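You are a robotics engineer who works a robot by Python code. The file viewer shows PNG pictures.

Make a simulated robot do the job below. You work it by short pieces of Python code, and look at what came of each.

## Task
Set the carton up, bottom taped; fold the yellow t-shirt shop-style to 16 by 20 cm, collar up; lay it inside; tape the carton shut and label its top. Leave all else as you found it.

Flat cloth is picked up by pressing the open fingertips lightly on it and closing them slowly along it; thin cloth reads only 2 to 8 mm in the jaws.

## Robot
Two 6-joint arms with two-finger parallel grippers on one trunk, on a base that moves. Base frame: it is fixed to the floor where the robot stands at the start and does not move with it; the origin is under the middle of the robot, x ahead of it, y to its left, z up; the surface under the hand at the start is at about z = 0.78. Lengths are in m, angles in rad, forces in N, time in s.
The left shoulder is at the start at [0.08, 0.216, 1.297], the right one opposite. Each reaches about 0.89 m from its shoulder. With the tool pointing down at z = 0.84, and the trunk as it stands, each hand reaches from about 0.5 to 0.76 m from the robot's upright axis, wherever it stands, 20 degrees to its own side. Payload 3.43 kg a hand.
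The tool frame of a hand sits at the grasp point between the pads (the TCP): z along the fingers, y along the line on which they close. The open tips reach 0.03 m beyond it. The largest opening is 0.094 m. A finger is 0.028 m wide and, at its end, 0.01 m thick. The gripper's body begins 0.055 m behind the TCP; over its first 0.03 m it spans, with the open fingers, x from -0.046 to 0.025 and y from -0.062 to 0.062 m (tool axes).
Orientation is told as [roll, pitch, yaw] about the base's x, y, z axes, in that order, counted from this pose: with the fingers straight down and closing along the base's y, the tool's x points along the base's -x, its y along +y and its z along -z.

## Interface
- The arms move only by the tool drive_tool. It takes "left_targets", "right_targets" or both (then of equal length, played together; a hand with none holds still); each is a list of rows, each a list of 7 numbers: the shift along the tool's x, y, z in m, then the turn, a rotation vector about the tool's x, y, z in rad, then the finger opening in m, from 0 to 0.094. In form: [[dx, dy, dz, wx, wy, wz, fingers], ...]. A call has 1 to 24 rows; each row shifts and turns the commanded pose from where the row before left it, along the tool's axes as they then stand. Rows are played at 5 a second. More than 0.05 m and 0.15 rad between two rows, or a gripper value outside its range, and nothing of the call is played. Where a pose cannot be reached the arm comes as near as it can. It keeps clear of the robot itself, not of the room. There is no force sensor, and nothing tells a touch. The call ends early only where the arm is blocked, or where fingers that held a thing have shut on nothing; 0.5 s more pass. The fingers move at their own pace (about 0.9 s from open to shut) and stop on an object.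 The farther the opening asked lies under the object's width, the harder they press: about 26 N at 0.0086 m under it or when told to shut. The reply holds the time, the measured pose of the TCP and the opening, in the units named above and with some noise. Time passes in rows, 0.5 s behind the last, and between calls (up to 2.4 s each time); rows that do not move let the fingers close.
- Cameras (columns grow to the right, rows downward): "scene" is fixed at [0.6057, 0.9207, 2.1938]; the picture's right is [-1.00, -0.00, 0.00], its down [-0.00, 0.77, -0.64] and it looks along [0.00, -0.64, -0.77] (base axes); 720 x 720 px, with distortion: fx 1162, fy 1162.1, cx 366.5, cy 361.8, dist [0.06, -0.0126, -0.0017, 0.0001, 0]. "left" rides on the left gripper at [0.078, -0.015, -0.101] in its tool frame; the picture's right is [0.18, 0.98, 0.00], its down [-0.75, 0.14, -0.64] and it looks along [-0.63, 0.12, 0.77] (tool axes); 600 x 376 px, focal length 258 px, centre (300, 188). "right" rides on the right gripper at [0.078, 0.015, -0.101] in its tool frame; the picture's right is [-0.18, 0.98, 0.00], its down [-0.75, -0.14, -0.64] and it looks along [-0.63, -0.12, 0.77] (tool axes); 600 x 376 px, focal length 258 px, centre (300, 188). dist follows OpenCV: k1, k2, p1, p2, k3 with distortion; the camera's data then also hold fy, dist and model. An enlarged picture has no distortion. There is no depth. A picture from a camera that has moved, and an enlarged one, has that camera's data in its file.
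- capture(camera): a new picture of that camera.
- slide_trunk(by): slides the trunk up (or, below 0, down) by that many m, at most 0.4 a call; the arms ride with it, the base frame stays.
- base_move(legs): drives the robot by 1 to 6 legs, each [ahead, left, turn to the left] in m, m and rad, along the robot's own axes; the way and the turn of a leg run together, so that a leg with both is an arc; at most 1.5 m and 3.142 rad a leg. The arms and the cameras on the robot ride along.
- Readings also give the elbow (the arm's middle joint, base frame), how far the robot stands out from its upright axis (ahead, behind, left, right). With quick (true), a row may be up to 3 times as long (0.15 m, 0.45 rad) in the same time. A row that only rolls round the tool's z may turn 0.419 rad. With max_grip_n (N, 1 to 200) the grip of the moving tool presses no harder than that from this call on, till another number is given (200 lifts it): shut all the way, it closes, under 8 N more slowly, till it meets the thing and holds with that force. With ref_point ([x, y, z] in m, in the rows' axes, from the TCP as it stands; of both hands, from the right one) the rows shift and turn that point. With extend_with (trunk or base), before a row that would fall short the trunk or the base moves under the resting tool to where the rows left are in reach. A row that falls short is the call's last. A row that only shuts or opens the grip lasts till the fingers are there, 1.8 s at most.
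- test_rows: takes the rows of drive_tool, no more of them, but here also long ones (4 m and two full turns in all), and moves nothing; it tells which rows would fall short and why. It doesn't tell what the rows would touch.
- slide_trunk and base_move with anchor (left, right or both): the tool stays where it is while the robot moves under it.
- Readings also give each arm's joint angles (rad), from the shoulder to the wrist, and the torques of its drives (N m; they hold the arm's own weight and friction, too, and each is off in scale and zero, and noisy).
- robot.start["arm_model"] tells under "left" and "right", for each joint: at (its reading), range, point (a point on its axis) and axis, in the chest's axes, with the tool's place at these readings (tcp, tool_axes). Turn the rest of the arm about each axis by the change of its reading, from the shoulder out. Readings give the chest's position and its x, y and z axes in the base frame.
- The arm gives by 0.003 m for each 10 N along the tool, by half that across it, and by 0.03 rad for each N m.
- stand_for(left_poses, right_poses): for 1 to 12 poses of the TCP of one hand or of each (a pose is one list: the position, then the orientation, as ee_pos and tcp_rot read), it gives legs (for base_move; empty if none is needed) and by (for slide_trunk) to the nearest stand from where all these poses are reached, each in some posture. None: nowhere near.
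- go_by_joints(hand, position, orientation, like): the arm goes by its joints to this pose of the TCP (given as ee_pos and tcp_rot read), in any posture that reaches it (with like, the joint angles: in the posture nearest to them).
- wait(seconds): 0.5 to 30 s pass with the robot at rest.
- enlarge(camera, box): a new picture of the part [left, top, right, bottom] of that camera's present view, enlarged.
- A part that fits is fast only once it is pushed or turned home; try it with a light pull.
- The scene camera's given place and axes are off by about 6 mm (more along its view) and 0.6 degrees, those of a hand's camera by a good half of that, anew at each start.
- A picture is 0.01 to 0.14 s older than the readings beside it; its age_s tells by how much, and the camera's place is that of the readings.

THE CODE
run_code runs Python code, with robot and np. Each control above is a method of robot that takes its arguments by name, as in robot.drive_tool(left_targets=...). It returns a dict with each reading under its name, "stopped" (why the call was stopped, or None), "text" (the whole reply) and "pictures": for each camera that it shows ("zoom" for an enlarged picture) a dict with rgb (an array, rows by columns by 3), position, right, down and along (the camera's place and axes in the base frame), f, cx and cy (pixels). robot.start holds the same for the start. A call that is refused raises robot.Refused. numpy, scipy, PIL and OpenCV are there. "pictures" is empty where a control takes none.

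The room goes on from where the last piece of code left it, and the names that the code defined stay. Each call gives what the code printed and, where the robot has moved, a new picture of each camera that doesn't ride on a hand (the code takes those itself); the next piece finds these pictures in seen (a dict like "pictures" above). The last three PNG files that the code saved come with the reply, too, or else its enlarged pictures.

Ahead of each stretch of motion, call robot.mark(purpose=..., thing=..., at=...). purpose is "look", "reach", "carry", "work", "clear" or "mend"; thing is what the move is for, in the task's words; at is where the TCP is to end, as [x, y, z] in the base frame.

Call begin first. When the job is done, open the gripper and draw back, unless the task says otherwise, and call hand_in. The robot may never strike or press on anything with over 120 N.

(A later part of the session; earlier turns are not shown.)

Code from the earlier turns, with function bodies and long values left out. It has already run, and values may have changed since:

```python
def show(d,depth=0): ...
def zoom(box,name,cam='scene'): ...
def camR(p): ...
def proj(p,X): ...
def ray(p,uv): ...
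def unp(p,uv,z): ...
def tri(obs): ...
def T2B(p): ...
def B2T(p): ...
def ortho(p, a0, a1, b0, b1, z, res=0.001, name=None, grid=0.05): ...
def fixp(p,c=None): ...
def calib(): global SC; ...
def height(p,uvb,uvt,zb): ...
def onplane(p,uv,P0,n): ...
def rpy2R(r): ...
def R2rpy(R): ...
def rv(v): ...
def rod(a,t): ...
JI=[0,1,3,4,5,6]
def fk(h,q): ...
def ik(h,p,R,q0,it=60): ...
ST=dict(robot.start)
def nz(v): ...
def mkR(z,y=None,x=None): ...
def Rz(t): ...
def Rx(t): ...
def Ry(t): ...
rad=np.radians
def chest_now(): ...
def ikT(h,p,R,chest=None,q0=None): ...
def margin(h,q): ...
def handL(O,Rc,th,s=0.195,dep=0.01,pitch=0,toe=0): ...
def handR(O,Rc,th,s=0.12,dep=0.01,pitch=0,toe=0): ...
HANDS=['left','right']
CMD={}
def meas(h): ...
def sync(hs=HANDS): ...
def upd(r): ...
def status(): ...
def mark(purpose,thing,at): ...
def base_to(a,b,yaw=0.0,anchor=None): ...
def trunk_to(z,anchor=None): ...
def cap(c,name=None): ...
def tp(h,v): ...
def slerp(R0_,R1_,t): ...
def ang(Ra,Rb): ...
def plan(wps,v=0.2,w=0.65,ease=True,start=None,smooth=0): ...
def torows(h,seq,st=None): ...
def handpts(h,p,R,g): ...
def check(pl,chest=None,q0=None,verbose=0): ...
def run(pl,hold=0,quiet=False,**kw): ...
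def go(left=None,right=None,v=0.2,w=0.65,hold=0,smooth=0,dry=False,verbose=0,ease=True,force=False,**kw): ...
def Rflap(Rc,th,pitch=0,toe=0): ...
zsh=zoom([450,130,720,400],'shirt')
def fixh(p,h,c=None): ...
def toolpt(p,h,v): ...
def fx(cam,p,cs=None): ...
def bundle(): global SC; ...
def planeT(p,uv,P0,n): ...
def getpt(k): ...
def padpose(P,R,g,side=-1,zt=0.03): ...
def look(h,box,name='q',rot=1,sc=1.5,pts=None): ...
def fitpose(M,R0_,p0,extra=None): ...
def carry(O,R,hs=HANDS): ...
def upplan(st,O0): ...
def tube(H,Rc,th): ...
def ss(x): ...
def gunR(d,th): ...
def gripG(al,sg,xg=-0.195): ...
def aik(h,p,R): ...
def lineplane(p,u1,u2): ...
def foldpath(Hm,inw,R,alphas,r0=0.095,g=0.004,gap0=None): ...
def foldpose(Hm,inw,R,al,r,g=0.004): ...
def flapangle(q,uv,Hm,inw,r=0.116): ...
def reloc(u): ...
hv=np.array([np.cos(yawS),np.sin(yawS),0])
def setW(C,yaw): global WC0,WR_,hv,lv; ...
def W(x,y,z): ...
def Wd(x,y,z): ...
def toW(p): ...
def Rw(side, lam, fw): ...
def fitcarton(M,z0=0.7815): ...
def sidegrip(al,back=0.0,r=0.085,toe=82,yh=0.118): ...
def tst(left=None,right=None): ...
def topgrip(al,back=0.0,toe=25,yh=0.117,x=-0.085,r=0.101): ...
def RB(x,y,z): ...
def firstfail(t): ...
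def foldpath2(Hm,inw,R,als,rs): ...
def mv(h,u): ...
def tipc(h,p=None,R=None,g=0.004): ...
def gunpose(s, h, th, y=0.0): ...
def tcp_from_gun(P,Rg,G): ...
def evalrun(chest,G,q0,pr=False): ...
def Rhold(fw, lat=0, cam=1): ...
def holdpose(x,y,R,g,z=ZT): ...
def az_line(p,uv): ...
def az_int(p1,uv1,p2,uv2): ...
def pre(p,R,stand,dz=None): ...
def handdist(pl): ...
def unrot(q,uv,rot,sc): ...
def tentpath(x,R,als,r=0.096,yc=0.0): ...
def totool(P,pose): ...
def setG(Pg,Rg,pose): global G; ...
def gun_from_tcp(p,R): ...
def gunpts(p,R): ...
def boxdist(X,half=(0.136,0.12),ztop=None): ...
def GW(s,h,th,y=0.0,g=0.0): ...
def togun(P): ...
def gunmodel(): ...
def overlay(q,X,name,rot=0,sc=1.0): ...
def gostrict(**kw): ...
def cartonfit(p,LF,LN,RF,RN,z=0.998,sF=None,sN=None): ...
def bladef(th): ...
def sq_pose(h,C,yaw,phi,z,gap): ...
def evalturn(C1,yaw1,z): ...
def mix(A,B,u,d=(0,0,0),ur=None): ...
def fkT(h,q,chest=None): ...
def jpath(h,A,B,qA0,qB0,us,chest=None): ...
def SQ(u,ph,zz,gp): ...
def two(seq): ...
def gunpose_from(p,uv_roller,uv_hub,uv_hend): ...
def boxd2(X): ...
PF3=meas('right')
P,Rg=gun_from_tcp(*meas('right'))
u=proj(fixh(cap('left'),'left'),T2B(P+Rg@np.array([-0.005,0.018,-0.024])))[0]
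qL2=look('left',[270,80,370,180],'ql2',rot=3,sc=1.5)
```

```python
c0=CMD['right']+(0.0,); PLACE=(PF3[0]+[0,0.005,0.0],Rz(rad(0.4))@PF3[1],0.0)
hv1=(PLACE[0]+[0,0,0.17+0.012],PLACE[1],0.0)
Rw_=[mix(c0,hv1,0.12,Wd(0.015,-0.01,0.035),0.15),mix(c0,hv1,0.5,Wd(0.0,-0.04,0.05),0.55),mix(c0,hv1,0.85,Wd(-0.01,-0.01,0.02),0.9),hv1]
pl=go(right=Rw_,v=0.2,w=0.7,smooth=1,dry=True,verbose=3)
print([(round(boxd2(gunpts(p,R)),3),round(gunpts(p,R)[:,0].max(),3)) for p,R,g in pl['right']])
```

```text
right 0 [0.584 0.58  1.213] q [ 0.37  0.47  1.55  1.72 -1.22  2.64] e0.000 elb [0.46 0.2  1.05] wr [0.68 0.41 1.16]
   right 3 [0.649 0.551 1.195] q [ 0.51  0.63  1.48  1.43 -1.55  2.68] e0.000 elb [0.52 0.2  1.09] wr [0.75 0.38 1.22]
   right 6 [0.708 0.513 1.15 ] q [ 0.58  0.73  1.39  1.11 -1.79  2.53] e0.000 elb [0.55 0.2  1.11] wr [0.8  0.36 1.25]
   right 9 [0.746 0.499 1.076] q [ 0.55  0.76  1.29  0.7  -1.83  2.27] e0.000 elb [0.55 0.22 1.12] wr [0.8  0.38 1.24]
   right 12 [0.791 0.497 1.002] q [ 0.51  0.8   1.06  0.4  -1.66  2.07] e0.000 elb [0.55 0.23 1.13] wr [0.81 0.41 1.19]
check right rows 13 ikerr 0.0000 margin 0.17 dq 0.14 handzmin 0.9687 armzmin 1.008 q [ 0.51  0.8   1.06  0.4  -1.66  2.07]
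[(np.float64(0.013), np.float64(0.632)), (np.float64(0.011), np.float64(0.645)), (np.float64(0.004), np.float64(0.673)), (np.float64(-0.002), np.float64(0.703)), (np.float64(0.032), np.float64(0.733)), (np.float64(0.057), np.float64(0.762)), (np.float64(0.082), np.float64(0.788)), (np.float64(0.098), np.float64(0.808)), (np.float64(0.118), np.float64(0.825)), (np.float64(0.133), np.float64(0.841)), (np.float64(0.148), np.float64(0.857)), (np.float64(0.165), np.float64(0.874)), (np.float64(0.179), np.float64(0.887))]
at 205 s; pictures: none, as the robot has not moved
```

```python
Rw_=[mix(c0,hv1,0.12,Wd(0.015,-0.015,0.06),0.12),mix(c0,hv1,0.5,Wd(0.0,-0.045,0.075),0.53),mix(c0,hv1,0.85,Wd(-0.01,-0.01,0.025),0.9),hv1]
pl=go(right=Rw_,v=0.2,w=0.7,smooth=1,dry=True)
cl=min(boxd2(gunpts(p,R)) for p,R,g in pl['right'][1:]); print(cl); assert cl>0.015
mark('carry','tape gun back to its place',PLACE[0])
r=go(right=Rw_,v=0.2,w=0.7,smooth=1)
r=trunk_to(1.19)
pg2=fixp(zoom([125,275,295,445],'gun'))
```

```text
check right rows 13 ikerr 0.0000 margin 0.15 dq 0.15 handzmin 0.9687 armzmin 1.011 q [ 0.51  0.8   1.06  0.4  -1.66  2.07]
0.01782665774407083
check right rows 13 ikerr 0.0000 margin 0.15 dq 0.15 handzmin 0.9687 armzmin 1.011 q [ 0.51  0.8   1.06  0.4  -1.66  2.07]
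["right joints allow a turn about the tool's z of: [0.873, -5.061]"]
left p [0.3332 0.6007 1.0914] err mm [-0.2 -0.1  0.8] rot err [ 0.001 -0.001  0.   ] gap 0.094 q [-0.04  0.65  1.03  1.61 -1.89  0.12] tau [-0.93 25.74  6.37  1.23  0.18  0.04]
right p [0.7919 0.4949 1.0031] err mm [ 0.6 -2.   1.3] rot err [ 0.003  0.012 -0.002] gap 0.0263 q [ 0.52  0.8   1.06  0.4  -1.67  2.07] tau [-0.87 22.87  6.1   0.11  0.07 -0.19]
t 207.7 chest [0.0908 0.0808 1.3599] yaw 65.1 stopped None
left p [0.333  0.6005 0.922 ] err mm [0. 0. 0.] rot err [0. 0. 0.] gap 0.094 q [-0.04  0.65  1.03  1.61 -1.89  0.11] tau [-0.83 24.78  6.71  1.04  0.15  0.  ]
right p [0.7912 0.4951 0.8341] err mm [0. 0. 0.] rot err [0. 0. 0.] gap 0.0263 q [ 0.52  0.8   1.06  0.4  -1.67  2.07] tau [-0.76 23.22  5.46  0.06  0.19 -0.27]
t 210.4 chest [0.0908 0.0805 1.1906] yaw 65.1 stopped None
at 210 s; pictures: scene, gun.png
```

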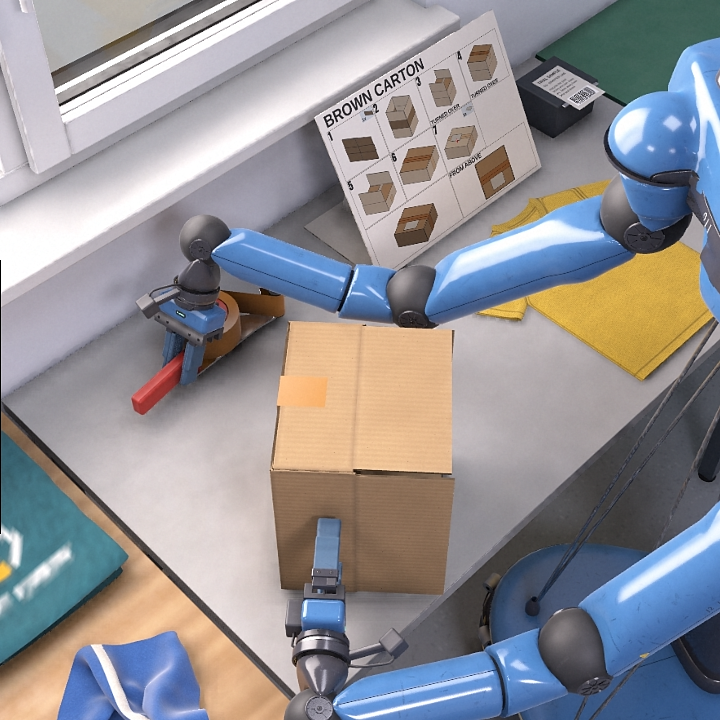

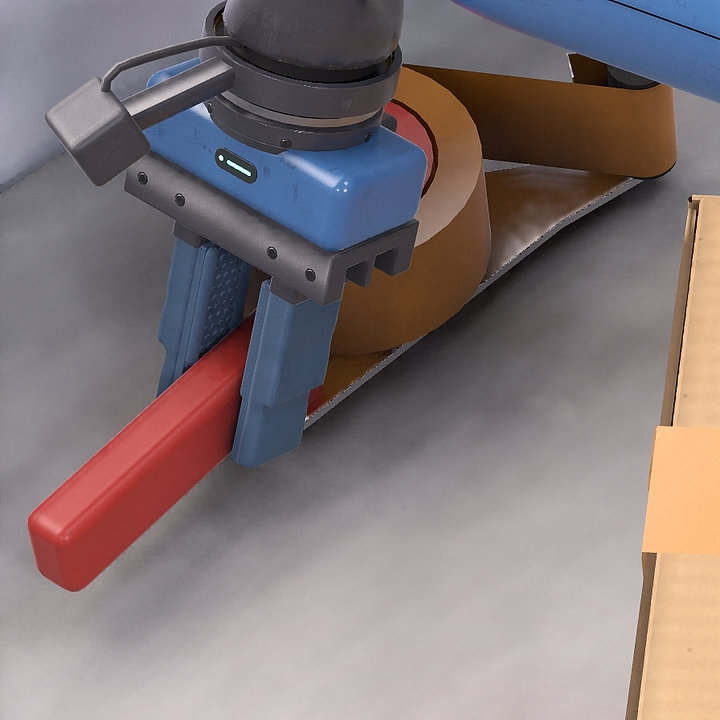

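```python
cR=CMD['right']; d0=(np.array([cR[0][0],cR[0][1]+0.001,0.8205]),cR[1],0.0)
r=go(right=[d0],v=0.04)
mark('clear','tape gun',d0[0]+[0,0,0.06])
r=run({'right':[(d0[0],d0[1],0.052)]},quiet=True)
C1=np.array([0.446,0.484,0]); yaw1=rad(44.3)
up=(d0[0]+np.array([-0.003,-0.008,0.06]),cR[1],0.052); relR=SQ(1,90,0.935,0.025)[1]
J=jpath('right',up,relR,ST['right_joint angles'],[0.76,0.21,0,1.77,1.73,-1.93,0.44],[0.25,0.5,0.75])
J=[(p+np.array([0,0,0.03*np.sin(np.pi*(i+1)/4)]),R,g) for i,(p,R,g) in enumerate(J)]
Rw_=[up]+J+[relR,SQ(1,90,0.922,0.008)[1],SQ(1,90,0.921,-0.004)[1]]
cL=CMD['left']+(0.094,); Lw_=[cL]*5+[SQ(1,90,0.922,0.008)[0],SQ(1,90,0.921,-0.004)[0]]
mark('reach','carton, to finish turning it over',Rw_[-1][0])
r=go(left=Lw_,right=Rw_,v=[0.12,0.2,0.2,0.2,0.2,0.07,0.03],w=0.72,hold=1)
pg2=fixp(zoom([125,275,295,445],'gun')); pl_=cap('left'); pr_=cap('right')
```

```text
check right rows 2 ikerr 0.0001 margin 0.36 dq 0.02 handzmin 0.7874 armzmin 0.887 q [ 0.51  0.79  1.03  0.4  -1.63  2.06]
["right joints allow a turn about the tool's z of: [0.873, -5.061]"]
left p [0.3328 0.6005 0.9215] err mm [-0.2  0.1 -0.5] rot err [-0.    -0.     0.002] gap 0.094 q [-0.04  0.65  1.03  1.61 -1.89  0.12] tau [-0.75 25.39  6.69  1.15  0.15  0.02]
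right p [0.7918 0.4969 0.8206] err mm [0.6 0.8 0.1] rot err [-0.009 -0.003 -0.   ] gap 0.0263 q [ 0.51  0.8   1.03  0.39 -1.63  2.06] tau [-0.53 21.78  5.67  0.03  0.08 -0.19]
t 211.2 chest [0.0906 0.0807 1.1906] yaw 65.1 stopped None
["right joints allow a turn about the tool's z of: [0.873, -5.061]"]
jpath [ 0.52  0.82  1.18  0.41 -1.79  2.12] [ 0.77  0.21  1.76  1.74 -1.94  0.44]
check left rows 23 ikerr 0.0000 margin 0.12 dq 0.01 handzmin 0.8580 armzmin 0.876 q [-0.07  0.63  1.07  1.61 -1.86  0.13]
check right rows 23 ikerr 0.0001 margin 0.06 dq 0.12 handzmin 0.7991 armzmin 0.795 q [ 0.7   0.18  1.77  1.7  -1.89  0.39]
["left joints allow a turn about the tool's z of: [3.142, -2.793]", "right joints allow a turn about the tool's z of: [2.618, -3.316]"]
left p [0.3401 0.5928 0.9219] err mm [-3.9  4.3  0.9] rot err [0.011 0.006 0.001] gap 0.0938 q [-0.06  0.63  1.07  1.6  -1.87  0.13] tau [-9.49 21.85  6.62  1.52  0.09  0.13]
right p [0.5517 0.3762 0.921 ] err mm [ 3.7 -3.3  0. ] rot err [0.012 0.012 0.   ] gap 0.094 q [ 0.72  0.18  1.75  1.72 -1.9   0.39] tau [-4.58  9.91  4.24 -0.33 -0.24 -0.21]
t 216.9 chest [0.09   0.0804 1.1906] yaw 65.1 stopped None
at 217 s; pictures: scene, gun.png, left.png, right.png
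```

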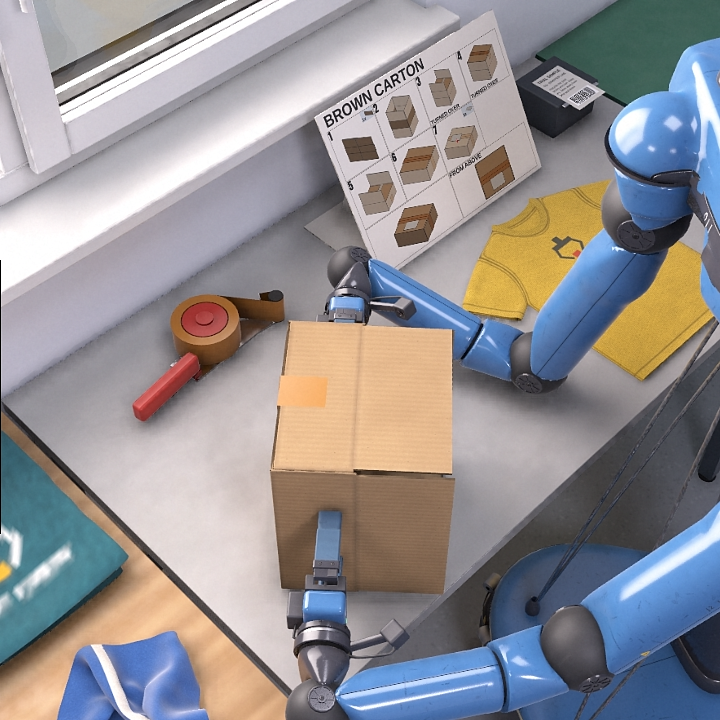

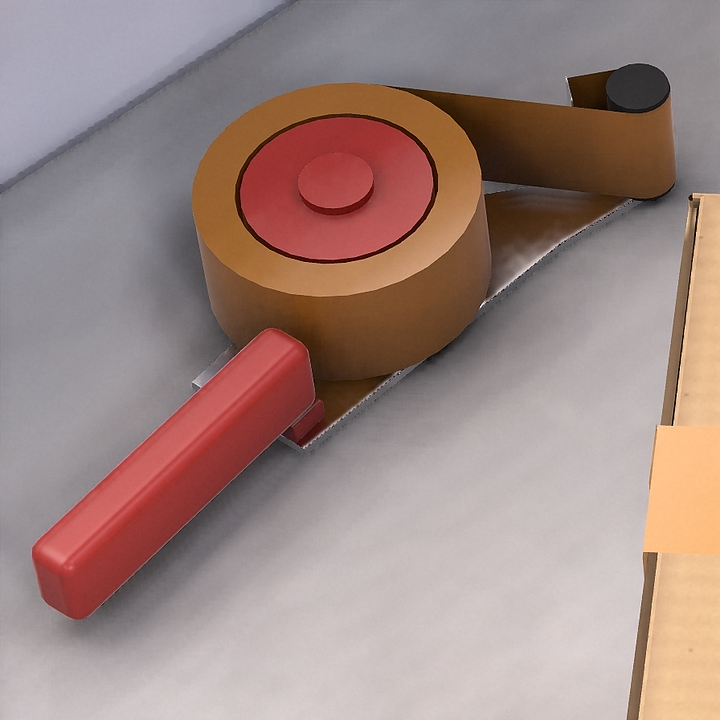

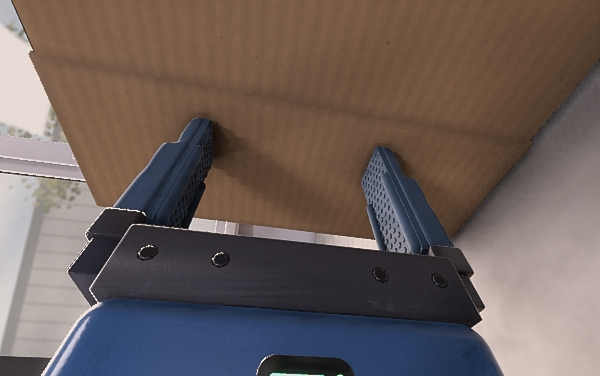

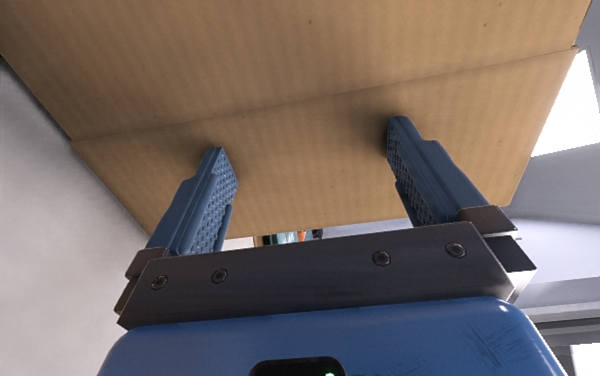

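```python
mark('work','turn the carton over',SQ(1,180,0.852,-0.004)[1][0])
r=go(**two([(1,93,0.945,-0.004),(1,115,0.962,-0.004),(1,150,0.955,-0.004),(1,194,0.915,-0.004)]),v=0.07,w=0.68)
pz2=fixp(zoom([200,290,560,650],'c')); u=proj(fixp(seen['scene']) if False else pz2,T2B(W(-0.14,0,0.9)))[0]; print(u)
pz3=fixp(zoom([400,420,500,520],'c2'))
```

```text
check left rows 16 ikerr 0.0001 margin 0.15 dq 0.15 handzmin 0.8578 armzmin 0.870 q [-0.07  0.63  1.05  1.6  -1.86  1.92]
check right rows 16 ikerr 0.0001 margin 0.12 dq 0.15 handzmin 0.8578 armzmin 0.795 q [ 0.7   0.17  1.75  1.69 -1.89  2.19]
["left joints allow a turn about the tool's z of: [4.887, -1.047]", "right joints allow a turn about the tool's z of: [0.698, -5.061]"]
left p [0.3399 0.5913 0.9152] err mm [-4.1  2.9  0.2] rot err [ 0.001 -0.001 -0.01 ] gap 0.094 q [-0.06  0.64  1.03  1.6  -1.88  1.92] tau [-8.4  25.58  6.97  1.28  0.79 -0.01]
right p [0.5523 0.3765 0.9139] err mm [ 4.4 -3.  -1.1] rot err [-0.001 -0.003 -0.009] gap 0.094 q [ 0.72  0.17  1.75  1.69 -1.9   2.18] tau [-5.1   9.83  5.02  1.01 -0.5  -0.13]
t 220.5 chest [0.0905 0.0806 1.1906] yaw 65.1 stopped None
[483.3847 354.7495]
at 220 s; pictures: scene, c.png, c2.png
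```

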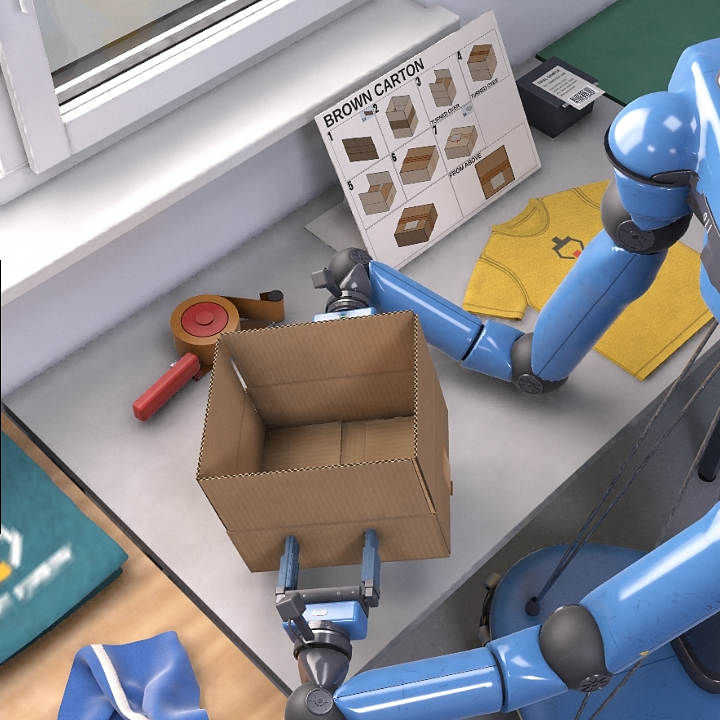

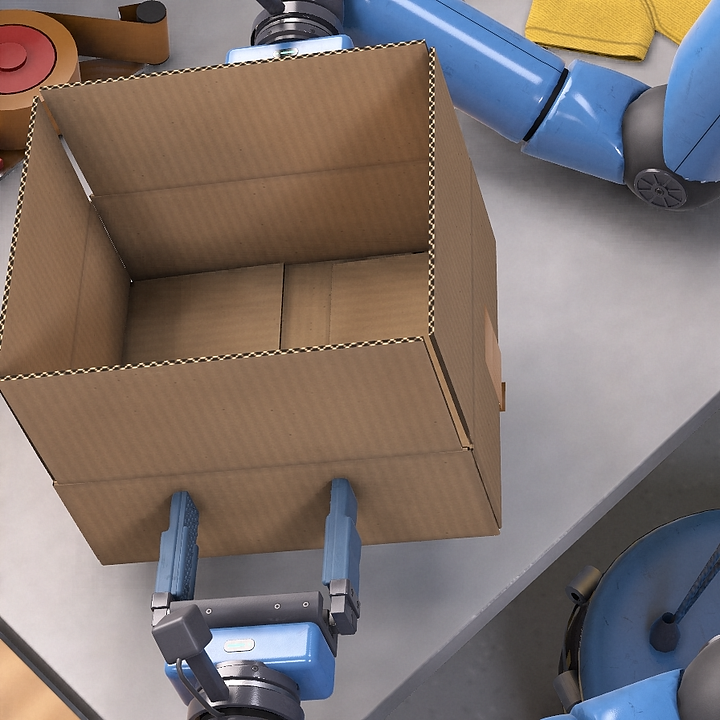

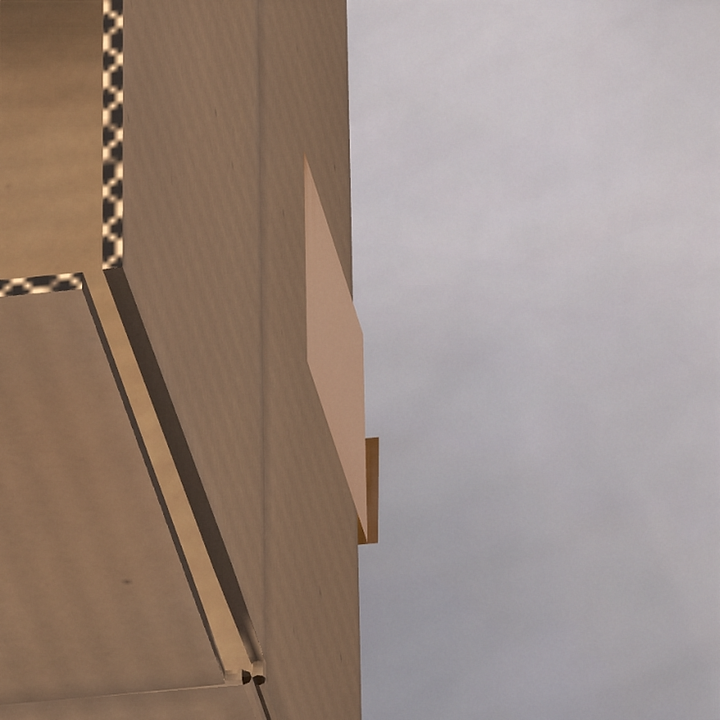

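```python
mark('carry','carton, down on its taped bottom',SQ(1,180,0.8535,-0.004)[1][0])
r=go(**two([(1,180,0.875,-0.004),(1,180,0.8535,-0.004)]),v=[0.07,0.04],w=0.5)
pz2=fixp(zoom([200,300,560,660],'c'))
S2=fixp(cap('scene'))
```

```text
check left rows 7 ikerr 0.0001 margin 0.14 dq 0.13 handzmin 0.8075 armzmin 0.809 q [-0.07  0.66  0.8   1.54 -1.86  1.45]
check right rows 7 ikerr 0.0000 margin 0.10 dq 0.12 handzmin 0.8075 armzmin 0.793 q [ 0.7   0.15  1.59  1.63 -1.91  1.75]
STOPPED stopped in row 7 (right hand): the arm was blocked; the commanded pose is now the measured one
left p [0.3402 0.5912 0.8538] err mm [-3.8  2.7  0.3] rot err [ 0.003 -0.008 -0.007] gap 0.094 q [-0.06  0.67  0.78  1.54 -1.87  1.44] tau [-0.85 24.8   6.56  1.23  0.02 -0.01]
right p [0.5547 0.3769 0.8694] err mm [ 6.7 -2.6 15.9] rot err [ 0.002 -0.021 -0.009] gap 0.094 q [ 0.72  0.16  1.63  1.64 -1.92  1.78] tau [-0.83 12.01  4.06  0.64  0.08 -0.19]
t 223.5 chest [0.0897 0.0802 1.1904] yaw 65.1 stopped stopped in row 7 (right hand): the arm was blocked; the commanded pose is now the measured one
at 224 s; pictures: scene, c.png, scene.png
```

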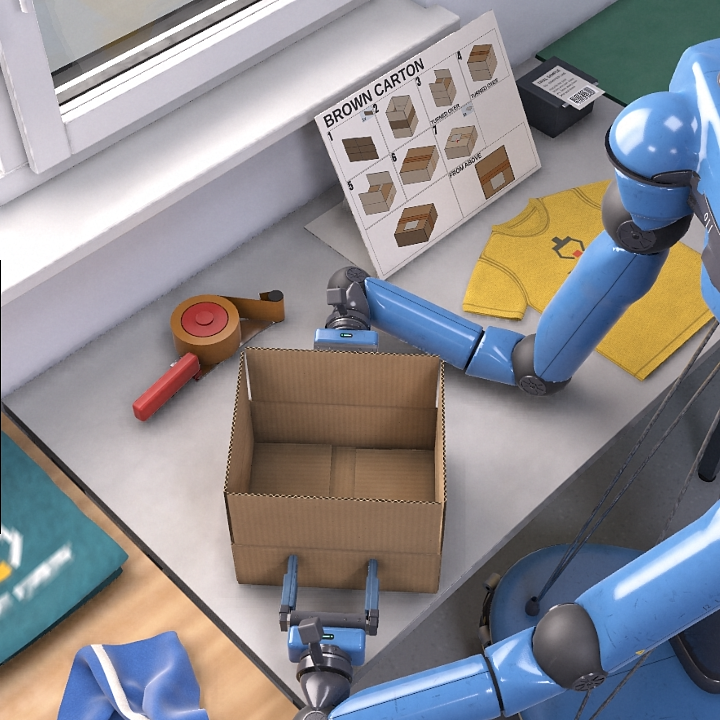

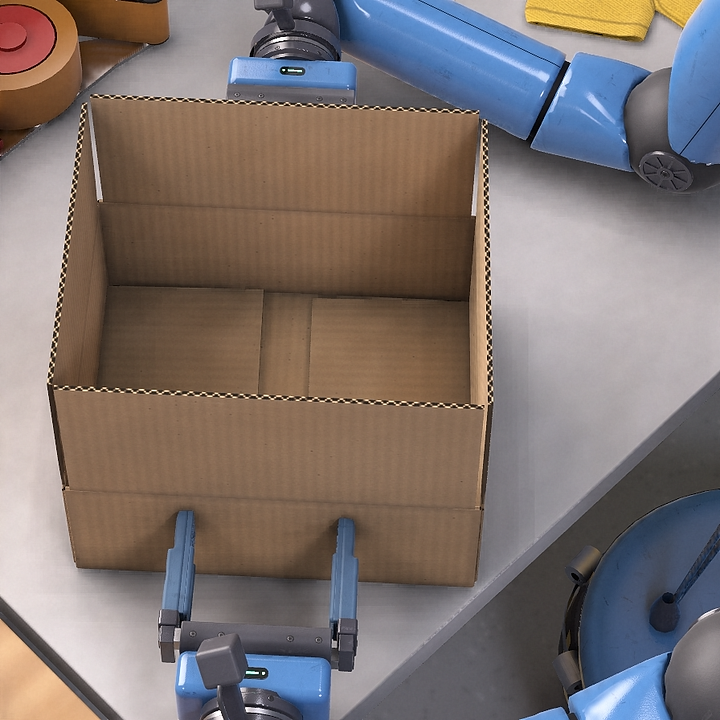

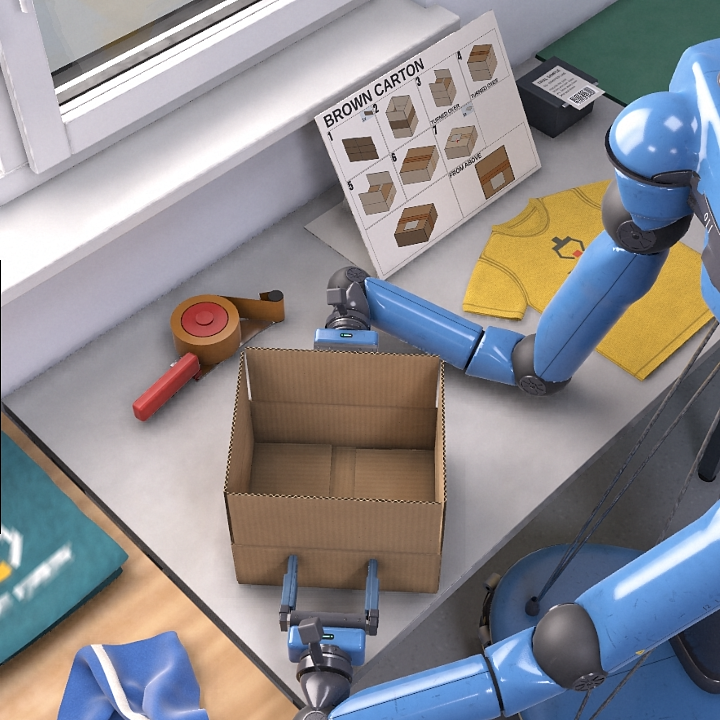

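```python
print(B2T(ST['right_elbow']),B2T(ST['left_elbow'])); print(r['text'])
def fx(p): return p if p.get('fixed') else fixp(p)
im=ortho(fixp(zsh),0.24,0.80,-0.50,0.16,0.783,0.0007,'sh',0.05)
```

```text
[0.4061 0.1004 0.839 ] [0.0498 0.4656 0.929 ]
t: 223.5
left_ee_pos: [0.6619, 0.1648, 0.8538]
left_tcp_rot: [-1.974, 1.562, -0.442]
left_finger_gap: 0.094
left_joint angles: [-0.065, 0.667, 0.0, 0.782, 1.536, -1.873, 1.436]
left_joint torques: [-0.85, 24.8, -0.48, 6.56, 1.23, 0.02, -0.01]
left_elbow: [0.37, 0.287, 0.929]
right_ee_pos: [0.6562, -0.1383, 0.8694]
right_tcp_rot: [0.915, 1.55, -0.696]
right_finger_gap: 0.094
right_joint angles: [0.719, 0.162, 0.0, 1.628, 1.637, -1.915, 1.784]
right_joint torques: [-0.83, 12.01, -1.91, 4.06, 0.64, 0.08, -0.19]
right_elbow: [0.354, -0.223, 0.839]
left joints allow a turn about the tool's z of: [4.363, -1.571]
right joints allow a turn about the tool's z of: [1.222, -4.712]
trunk travel left (down, up): [-0.522, 0.318]
robot x, y, heading: [0.1203, -0.0097, 0.336]
stands out: [0.7, 0.4, 0.36, 0.54]
chest position: [0.12, -0.009, 1.1904]
chest axes: [[0.9457, 0.3251, 0.0003], [-0.3251, 0.9457, -0.0003], [-0.0004, 0.0002, 1.0]]
stopped in row 7 (right hand): the arm was blocked; the commanded pose is now the measured one
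at 224 s; pictures: sh.png
```

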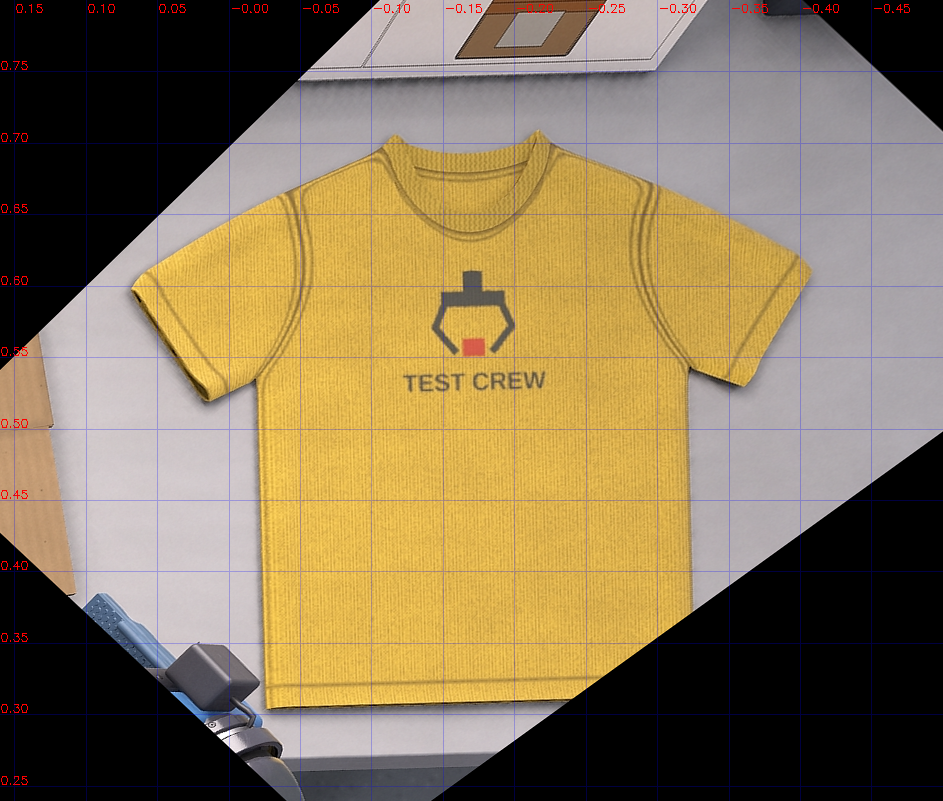

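```python
ZTAB=0.7815
SH_O=np.array([0.308,-0.177,0]); SH_A=rad(1.35)
def SHP(u,w,z=0): return SH_O+Rz(SH_A)@np.array([u,w,z])
def Rt(fw=0,left=0,yaw=0):
    """tool down, pointing forward by fw and to the left by left (deg); jaws along b turned by yaw; camera toward the robot"""
    Y=Rz(rad(yaw)); return mkR(Y@np.array([np.tan(rad(fw)),np.tan(rad(left)),-1]),y=Y@np.array([0,1,0]))
def tipat(P,R): return np.array(P,float)-0.03*R[:,2]
def evalseq(h,seq,chest,pr=False):
    q=np.array([0,0.3,0,1.6,0,-1.5,0.]); we=0; mm=9; yw=0; ez=9
    for P,R in seq:
        q,e,J=ikT(h,tipat(P,R),R,chest,q); we=max(we,e); mm=min(mm,margin(h,q)); yw=max(yw,q[0]*(1 if h=='right' else -1)); ez=min(ez,J[2][2])
        if pr: print('  ',h,np.round(P,3),q[JI].round(2),round(e,3),'elb',J[2].round(2),'wr',J[4].round(2))
    return round(float(we),3),round(float(mm),2),round(float(np.degrees(yw))),round(float(ez),2)
def Fseq(a,f0,ftop,fend,ltop,lend):
    return [((a,-0.09,ZTAB),Rt(f0,0)),((a,0.0,0.96),Rt((f0+ftop)/2,ltop/2)),((a,0.11,1.125),Rt(ftop,ltop)),((a,-0.04,0.95),Rt((ftop+fend)/2,lend)),((a,-0.20,0.795),Rt(fend,lend))]
for chest in [(0.09,-0.12,1.42,0),(0.09,-0.06,1.42,0),(0.09,-0.06,1.38,rad(-15)),(0.09,0.0,1.40,rad(-20)),(0.09,-0.18,1.40,rad(15))]:
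    print(np.round(chest,2),'R near',evalseq('right',Fseq(0.322,0,10,0,45,35),chest),'L far',evalseq('left',Fseq(0.67,15,35,30,10,25),chest),'| L near',evalseq('left',Fseq(0.322,0,25,-10,0,25),chest),'R far',evalseq('right',Fseq(0.67,15,30,15,40,35),chest))
```

```text
[ 0.09 -0.12  1.42  0.  ] R near (0.0, 0.22, 0, 1.06) L far (0.017, 0.13, 44, 1.07) | L near (0.358, 0.0, 64, 1.06) R far (0.0, 0.58, 0, 1.08)
[ 0.09 -0.06  1.42  0.  ] R near (0.0, 0.05, 21, 1.06) L far (0.052, 0.12, 48, 1.08) | L near (0.257, 0.0, 68, 1.06) R far (0.0, 0.5, 7, 1.08)
[ 0.09 -0.06  1.38 -0.26] R near (0.0, 0.13, 0, 1.02) L far (0.03, 0.0, 36, 1.03) | L near (0.443, 0.0, 54, 1.02) R far (0.0, 0.51, 0, 1.07)
[ 0.09  0.    1.4  -0.35] R near (0.0, 0.07, 4, 1.04) L far (0.016, 0.0, 35, 1.05) | L near (0.21, 0.0, 81, 1.04) R far (0.0, 0.37, 0, 1.09)
[ 0.09 -0.18  1.4   0.26] R near (0.0, 0.21, 0, 1.04) L far (0.018, 0.17, 52, 1.07) | L near (0.134, 0.0, 69, 1.04) R far (0.0, 0.52, 10, 1.05)
at 224 s; pictures: none, as the robot has not moved
```

```python
def Ra(h,fw=0,out=0,yaw=0):
    """tool down, jaws along a, camera outward; fw: points forward; out: wrist leans outward"""
    s=1 if h=='left' else -1; Y=Rz(rad(yaw)); R=mkR([0,0,-1],x=[0,s,0]); return Y@Ry(-rad(fw))@Rx(-s*rad(out))@R
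def evalseq(h,seq,chest,pr=False,q7=0.):
    q=np.array([0,0.3,0,1.6,0,-1.5,q7]); we=0; mm=9; yw=0; ez=9
    for P,R in seq:
        q,e,J=ikT(h,tipat(P,R),R,chest,q); we=max(we,e); mm=min(mm,margin(h,q)); yw=max(yw,-q[0]); ez=min(ez,J[2][2])
        if pr: print('  ',h,np.round(P,3),q[JI].round(2),round(e,3),'elb',J[2].round(2),'wr',J[4].round(2))
    return round(float(we),3),round(float(mm),2),round(float(np.degrees(yw))),round(float(ez),2)
print(Ra('left',30,10)[:,2],Ra('right',30,10)[:,2])
BC=-0.10
def flipseq(h):
    s=1 if h=='left' else -1
    return [((0.648,-0.169+s*0.12,ZTAB),Ra(h)),((0.65,-0.14+s*0.12,1.0),Ra(h,30)),((0.68,BC+s*0.12,1.17),Ra(h,55)),((0.5,BC+s*0.12,0.97),Ra(h,45,8)),((0.335,BC+s*0.12,0.795),Ra(h,28,12))]
def sideseq(s):
    near=[((0.425,BC+s*0.215,ZTAB),Rt()),((0.425,BC+s*0.08,0.90),Rt(0,s*10)),((0.425,BC-s*0.05,0.80),Rt(0,s*25))]
    far=[((0.685,BC+s*0.135,ZTAB),Rt(20)),((0.685,BC+s*0.08,0.83),Rt(20,s*10)),((0.685,BC+s*0.025,0.795),Rt(20,s*25))]
    return near,far
def hemseq(h):
    s=1 if h=='left' else -1
    return [((0.68,BC+s*0.062,ZTAB),Ra(h)),((0.50,BC+s*0.062,0.94),Ra(h,15,5)),((0.325,BC+s*0.062,0.81),Ra(h,20,15))]
for chest in [(0.09,-0.11,1.33,0),(0.09,-0.11,1.37,0),(0.06,-0.11,1.33,0),(0.12,-0.11,1.37,0)]:
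    print(chest)
    print('  flip',evalseq('left',flipseq('left'),chest,q7=-1.5),evalseq('right',flipseq('right'),chest,q7=-1.5))
    n,f=sideseq(1); print('  left side',evalseq('left',n,chest),evalseq('right',f,chest))
    n,f=sideseq(-1); print('  right side',evalseq('right',n,chest),evalseq('left',f,chest))
    print('  hem',evalseq('left',hemseq('left'),chest,q7=-1.5),evalseq('right',hemseq('right'),chest,q7=-1.5))
evalseq('left',flipseq('left'),(0.09,-0.11,1.35,0),True,-1.5); evalseq('right',flipseq('right'),(0.09,-0.11,1.35,0),True,-1.5)
```

```text
[ 0.4924 -0.1736 -0.8529] [ 0.4924  0.1736 -0.8529]
(0.09, -0.11, 1.33, 0)
  flip (0.01, 0.0, 33, 0.98) (0.002, 0.0, 45, 0.98)
  left side (0.126, 0.0, 54, 0.97) (0.0, 0.62, 40, 1.0)
  right side (0.128, 0.0, 56, 0.97) (0.0, 0.6, 38, 0.99)
  hem (0.026, 0.0, 47, 0.97) (0.025, 0.0, 53, 0.97)
(0.09, -0.11, 1.37, 0)
  flip (0.0, 0.08, 33, 1.03) (0.0, 0.1, 45, 1.02)
  left side (0.066, 0.0, 54, 1.01) (0.0, 0.52, 40, 1.04)
  right side (0.069, 0.0, 56, 1.01) (0.0, 0.67, 38, 1.04)
  hem (0.0, 0.07, 47, 1.01) (0.0, 0.07, 53, 1.01)
(0.06, -0.11, 1.33, 0)
  flip (0.0, 0.05, 23, 0.97) (0.0, 0.06, 33, 0.97)
  left side (0.117, 0.0, 51, 0.97) (0.0, 0.53, 38, 1.01)
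  right side (0.118, 0.0, 53, 0.97) (0.0, 0.65, 36, 1.01)
  hem (0.02, 0.0, 38, 0.97) (0.018, 0.0, 44, 0.97)
(0.12, -0.11, 1.37, 0)
  flip (0.0, 0.03, 53, 1.02) (0.0, 0.05, 64, 1.02)
  left side (0.07, 0.0, 58, 1.01) (0.0, 0.7, 42, 1.03)
  right side (0.074, 0.0, 59, 1.01) (0.0, 0.68, 40, 1.02)
  hem (0.0, 0.07, 60, 1.01) (0.0, 0.07, 65, 1.01)
   left [ 0.648 -0.049  0.782] [-0.31  0.43  1.2   0.   -1.63 -1.26] 0.0 elb [0.34 0.05 1.04] wr [ 0.65 -0.05  1.02]
   left [ 0.65 -0.02  1.  ] [-0.33  0.26  2.08 -0.17 -1.83 -1.32] 0.0 elb [0.29 0.06 1.01] wr [ 0.53 -0.02  1.2 ]
   left [0.68 0.02 1.17] [-0.26  0.38  2.35 -0.22 -1.79 -1.47] 0.0 elb [0.33 0.06 1.03] wr [0.49 0.02 1.3 ]
   left [0.5  0.02 0.97] [-0.31 -0.43  2.53 -0.08 -1.31 -1.33] 0.0 elb [0.06 0.14 1.01] wr [0.34 0.05 1.13]
   left [0.335 0.02  0.795] [-0.57 -0.83  2.26 -0.09 -0.91 -1.02] 0.0 elb [-0.03  0.24  1.08] wr [0.23 0.07 1.  ]
   right [ 0.648 -0.289  0.782] [-0.08  0.35  1.31  0.   -1.67 -1.49] 0.0 elb [ 0.33 -0.31  1.02] wr [ 0.65 -0.29  1.02]
   right [ 0.65 -0.26  1.  ] [-0.18  0.23  2.13 -0.09 -1.84 -1.44] 0.0 elb [ 0.29 -0.3   1.01] wr [ 0.53 -0.26  1.2 ]
   right [ 0.68 -0.22  1.17] [-0.32  0.39  2.33 -0.27 -1.78 -1.44] 0.0 elb [ 0.33 -0.27  1.03] wr [ 0.49 -0.22  1.3 ]
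   right [ 0.5  -0.22  0.97] [-0.41 -0.41  2.52 -0.16 -1.33 -1.24] 0.0 elb [ 0.07 -0.37  1.  ] wr [ 0.34 -0.25  1.13]
   right [ 0.335 -0.22   0.795] [-0.78 -0.79  2.25 -0.21 -0.97 -0.77] 0.0 elb [ 0.01 -0.49  1.07] wr [ 0.23 -0.27  1.  ]
at 224 s; pictures: none, as the robot has not moved
```

```python
sync()
cL=CMD['left']; cR=CMD['right']
mark('clear','carton',cR[0]-0.03*cR[1][:,2])
r=go(left=[(cL[0]-0.03*cL[1][:,2]+[0,0,0.005],cL[1],0.094)],right=[(cR[0]-0.012*cR[1][:,2]+[0,0,0.025],cR[1],0.094)],v=0.08)
SSTAND=np.array([0.09,-0.11,1.39,0.0])
mark('reach','yellow t-shirt, by its shoulders',(0.648,-0.17,0.81))
r=trunk_to(1.39)
def Rb(h,fw=0,out=0,yaw=0):
    s=1 if h=='left' else -1; Y=Rz(rad(yaw)); R=mkR([0,0,-1],x=[0,-s,0]); return Y@Ry(-rad(fw))@Rx(-s*rad(out))@R
WP={}
for h in HANDS:
    s=1 if h=='left' else -1; R=Rb(h,28); p,R2=pre(tipat((0.62,-0.165+s*0.125,1.045),R),R,SSTAND,dz=0)
    A=CMD[h]+(0.094,); B=(p,R2,0.046)
    J=jpath(h,A,B,ST[h+'_joint angles'],[-0.3,0.3,0,2.0,-0.1,-1.8,1.8],[0.2,0.4,0.6,0.8])
    WP[h]=[(pp+np.array([0,0,dz]),RR,g) for (pp,RR,g),dz in zip(J,(0.03,0.035,0.03,0.015))]+[B]
pl=go(**WP,v=0.2,w=0.7,smooth=1,dry=True,verbose=3); print(handdist(pl))
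setW(C1,yaw1)
for h in HANDS: print([round(boxdist(handpts(h,*x),(0.14,0.125),1.003),3) for x in pl[h]])
```

```text
check left rows 2 ikerr 0.0000 margin 0.08 dq 0.04 handzmin 0.8096 armzmin 0.811 q [-0.01  0.72  0.71  1.52 -1.92  1.41]
check right rows 2 ikerr 0.0000 margin 0.07 dq 0.04 handzmin 0.8358 armzmin 0.795 q [ 0.75  0.18  1.68  1.67 -1.93  1.86]
["left joints allow a turn about the tool's z of: [4.363, -1.571]", "right joints allow a turn about the tool's z of: [1.047, -4.712]"]
left p [0.3197 0.6127 0.8581] err mm [ 0.3 -0.1 -0.6] rot err [-0.001  0.002 -0.   ] gap 0.094 q [-0.01  0.71  0.72  1.52 -1.92  1.41] tau [-1.08 26.03  6.57  1.11  0.    0.01]
right p [0.5632 0.3685 0.894 ] err mm [ 0.3  0.3 -0.6] rot err [-0.     0.002  0.002] gap 0.094 q [ 0.74  0.18  1.68  1.67 -1.93  1.86] tau [-0.97 12.56  4.68  0.53  0.11 -0.19]
t 224.9 chest [0.0904 0.0805 1.1906] yaw 65.1 stopped None
left p [0.3196 0.6131 1.057 ] err mm [0. 0. 0.] rot err [0. 0. 0.] gap 0.094 q [-0.01  0.71  0.72  1.52 -1.92  1.41] tau [-0.67 26.49  6.    1.02 -0.15  0.05]
right p [0.5635 0.3694 1.0925] err mm [0. 0. 0.] rot err [0. 0. 0.] gap 0.094 q [ 0.74  0.18  1.68  1.67 -1.93  1.86] tau [-0.72 11.81  4.63  0.65  0.14 -0.15]
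t 227.9 chest [0.0905 0.0808 1.3898] yaw 65.1 stopped None
jpath [-0.01  0.71  0.71  1.52 -1.92  1.41] [-0.4   0.25  2.14 -0.2  -1.92  1.86]
jpath [ 0.74  0.18  1.67  1.67 -1.93  1.86] [-0.1   0.18  2.23 -0.05 -1.92  1.65]
   left 0 [0.322 0.606 1.055] q [-0.02  0.68  0.8   1.47 -1.92  1.45] e0.000 elb [0.04 0.47 1.13] wr [0.18 0.76 1.07]
   left 3 [0.328 0.578 1.042] q [-0.1   0.6   1.15  1.14 -1.96  1.61] e0.000 elb [0.05 0.45 1.11] wr [0.21 0.72 1.13]
   left 6 [0.322 0.57  1.025] q [-0.19  0.52  1.44  0.77 -1.99  1.69] e0.000 elb [0.05 0.42 1.09] wr [0.23 0.67 1.18]
   left 9 [0.302 0.574 1.025] q [-0.27  0.42  1.73  0.38 -1.99  1.75] e0.000 elb [0.05 0.38 1.07] wr [0.23 0.6  1.22]
   left 12 [0.267 0.578 1.051] q [-0.36  0.3   2.01 -0.   -1.95  1.82] e0.000 elb [0.03 0.34 1.06] wr [0.22 0.53 1.24]
   left 14 [0.244 0.578 1.071] q [-0.4   0.25  2.14 -0.2  -1.92  1.86] e0.000 elb [0.02 0.33 1.05] wr [0.2  0.49 1.25]
check left rows 15 ikerr 0.0000 margin 0.01 dq 0.14 handzmin 0.9865 armzmin 1.018 q [-0.4   0.25  2.14 -0.2  -1.92  1.86]
   right 0 [0.556 0.379 1.092] q [ 0.71  0.18  1.71  1.62 -1.93  1.87] e0.000 elb [0.41 0.1  1.04] wr [0.7  0.23 1.11]
   right 3 [0.521 0.417 1.084] q [ 0.54  0.21  1.87  1.29 -1.96  1.9 ] e0.000 elb [0.41 0.12 1.04] wr [0.66 0.29 1.17]
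   right 6 [0.498 0.444 1.066] q [ 0.36  0.23  1.99  0.92 -1.99  1.85] e0.000 elb [0.4  0.14 1.05] wr [0.6  0.34 1.21]
   right 9 [0.484 0.462 1.056] q [ 0.18  0.22  2.09  0.53 -1.99  1.76] e0.000 elb [0.39 0.16 1.04] wr [0.53 0.37 1.23]
   right 12 [0.475 0.471 1.062] q [-0.01  0.2   2.19  0.14 -1.95  1.68] e0.000 elb [0.36 0.16 1.04] wr [0.46 0.38 1.25]
   right 14 [0.471 0.473 1.071] q [-0.1   0.18  2.23 -0.05 -1.92  1.65] e0.000 elb [0.35 0.16 1.04] wr [0.43 0.39 1.25]
check right rows 15 ikerr 0.0000 margin 0.00 dq 0.13 handzmin 1.0121 armzmin 0.995 q [-0.1   0.18  2.23 -0.05 -1.92  1.65]
[0.265 0.236 0.206 0.184 0.17  0.159 0.155 0.155 0.129 0.108 0.089 0.073 0.063 0.055 0.054]
[np.float64(0.041), np.float64(0.03), np.float64(0.02), np.float64(0.011), np.float64(0.003), np.float64(0.005), np.float64(0.008), np.float64(0.001), np.float64(0.005), np.float64(0.012), np.float64(0.022), np.float64(0.033), np.float64(0.046), np.float64(0.06), np.float64(0.07)]
[np.float64(0.071), np.float64(0.066), np.float64(0.06), np.float64(0.052), np.float64(0.042), np.float64(0.033), np.float64(0.025), np.float64(0.018), np.float64(0.013), np.float64(0.01), np.float64(0.009), np.float64(0.011), np.float64(0.016), np.float64(0.022), np.float64(0.026)]
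at 228 s; pictures: scene
```

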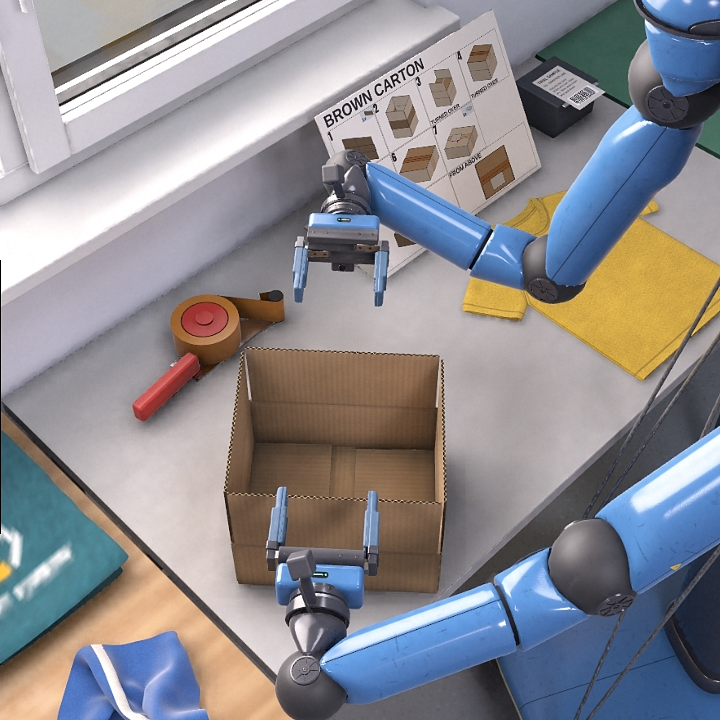

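```python
WP={}
for h in HANDS:
    s=1 if h=='left' else -1; R=Rb(h,42); p,R2=pre(tipat((0.64,-0.165+s*0.125,1.065),R),R,SSTAND,dz=0)
    A=CMD[h]+(0.094,); B=(p,R2,0.046)
    WP[h]=[mix(A,B,0.3,(0,0,0.03 if h=='left' else 0.005),0.3),B]
pl=go(**WP,v=0.2,w=0.7,smooth=1,dry=True,verbose=3); print(handdist(pl))
cl=[min(boxdist(handpts(h,*x),(0.14,0.125),1.003) for x in pl[h]) for h in HANDS]; print(cl)
c=check(pl); assert min(cl)>0.02 and max(x[1] for x in c.values())<0.002
r=run(pl)
if not r['stopped']: r=base_to(SSTAND[0],SSTAND[1],0.0)
pl_=cap('left'); pr_=cap('right')
```

```text
left 0 [0.317 0.612 1.063] q [-0.01  0.65  0.88  1.5  -1.9   1.49] e0.000 elb [0.04 0.47 1.12] wr [0.17 0.75 1.07]
   left 3 [0.302 0.607 1.089] q [ 0.01  0.48  1.45  1.25 -1.82  1.74] e0.000 elb [0.01 0.43 1.09] wr [0.14 0.71 1.17]
   left 6 [0.287 0.603 1.094] q [-0.04  0.38  1.81  0.89 -1.81  1.84] e0.000 elb [0.01 0.4  1.07] wr [0.13 0.64 1.22]
   left 9 [0.273 0.598 1.091] q [-0.15  0.29  2.06  0.46 -1.79  1.86] e0.000 elb [0.01 0.36 1.05] wr [0.15 0.57 1.25]
   left 12 [0.258 0.593 1.088] q [-0.33  0.21  2.19 -0.03 -1.73  1.86] e0.000 elb [0.01 0.32 1.04] wr [0.17 0.5  1.25]
   left 14 [0.25  0.591 1.087] q [-0.44  0.17  2.2  -0.29 -1.68  1.87] e0.000 elb [0.   0.31 1.04] wr [0.19 0.47 1.24]
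check left rows 15 ikerr 0.0001 margin 0.11 dq 0.23 handzmin 1.0208 armzmin 1.025 q [-0.44  0.17  2.2  -0.29 -1.68  1.87]
   right 0 [0.56  0.375 1.093] q [ 0.73  0.18  1.71  1.63 -1.92  1.85] e0.000 elb [0.41 0.1  1.04] wr [0.7  0.23 1.11]
   right 3 [0.542 0.398 1.095] q [ 0.64  0.15  1.94  1.35 -1.87  1.79] e0.000 elb [0.4  0.11 1.04] wr [0.66 0.24 1.16]
   right 6 [0.523 0.423 1.094] q [ 0.5   0.12  2.13  1.02 -1.82  1.74] e0.000 elb [0.39 0.11 1.03] wr [0.6  0.27 1.21]
   right 9 [0.505 0.448 1.091] q [ 0.29  0.1   2.26  0.62 -1.76  1.69] e0.000 elb [0.37 0.12 1.03] wr [0.53 0.3  1.23]
   right 12 [0.486 0.473 1.088] q [ 0.02  0.09  2.31  0.16 -1.7   1.66] e0.000 elb [0.35 0.12 1.03] wr [0.46 0.34 1.24]
   right 14 [0.477 0.485 1.087] q [-0.11  0.1   2.3  -0.08 -1.66  1.65] e0.000 elb [0.34 0.13 1.03] wr [0.42 0.36 1.24]
check right rows 15 ikerr 0.0000 margin 0.09 dq 0.16 handzmin 1.0404 armzmin 0.987 q [-0.11  0.1   2.3  -0.08 -1.66  1.65]
[0.278 0.264 0.252 0.241 0.232 0.225 0.22  0.216 0.214 0.186 0.153 0.121 0.092 0.067 0.054]
[np.float64(0.050712365700506766), np.float64(0.037367538450534754)]
check left rows 15 ikerr 0.0001 margin 0.11 dq 0.23 handzmin 1.0208 armzmin 1.025 q [-0.44  0.17  2.2  -0.29 -1.68  1.87]
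check right rows 15 ikerr 0.0000 margin 0.09 dq 0.16 handzmin 1.0404 armzmin 0.987 q [-0.11  0.1   2.3  -0.08 -1.66  1.65]
["left joints allow a turn about the tool's z of: [4.887, -1.047]", "right joints allow a turn about the tool's z of: [1.222, -4.538]"]
left p [0.2503 0.5904 1.0881] err mm [-0.  -0.3  1.1] rot err [-0.001  0.001  0.004] gap 0.045 q [-0.44  0.17  2.2  -0.29 -1.68  1.87] tau [-0.32 15.09  7.01 -0.15  0.59  0.05]
right p [0.4767 0.485  1.0881] err mm [-0.4 -0.3  1.1] rot err [-0.001 -0.003 -0.003] gap 0.0452 q [-0.12  0.1   2.3  -0.08 -1.66  1.65] tau [-0.86 10.26  4.33 -0.39  0.41 -0.12]
t 232.0 chest [0.0901 0.0805 1.3898] yaw 65.1 stopped None
left p [ 0.6212 -0.043   1.0882] err mm [0. 0. 0.] rot err [0. 0. 0.] gap 0.045 q [-0.44  0.17  2.2  -0.29 -1.68  1.87] tau [-0.66 14.23  6.64 -0.27  0.59  0.1 ]
right p [ 0.6211 -0.2928  1.0874] err mm [0. 0. 0.] rot err [0. 0. 0.] gap 0.0452 q [-0.12  0.09  2.3  -0.08 -1.66  1.65] tau [-0.89  9.91  4.14 -0.26  0.48 -0.11]
t 235.8 chest [ 0.0914 -0.1135  1.3898] yaw 0.1 stopped None
at 236 s; pictures: scene, left.png, right.png
```

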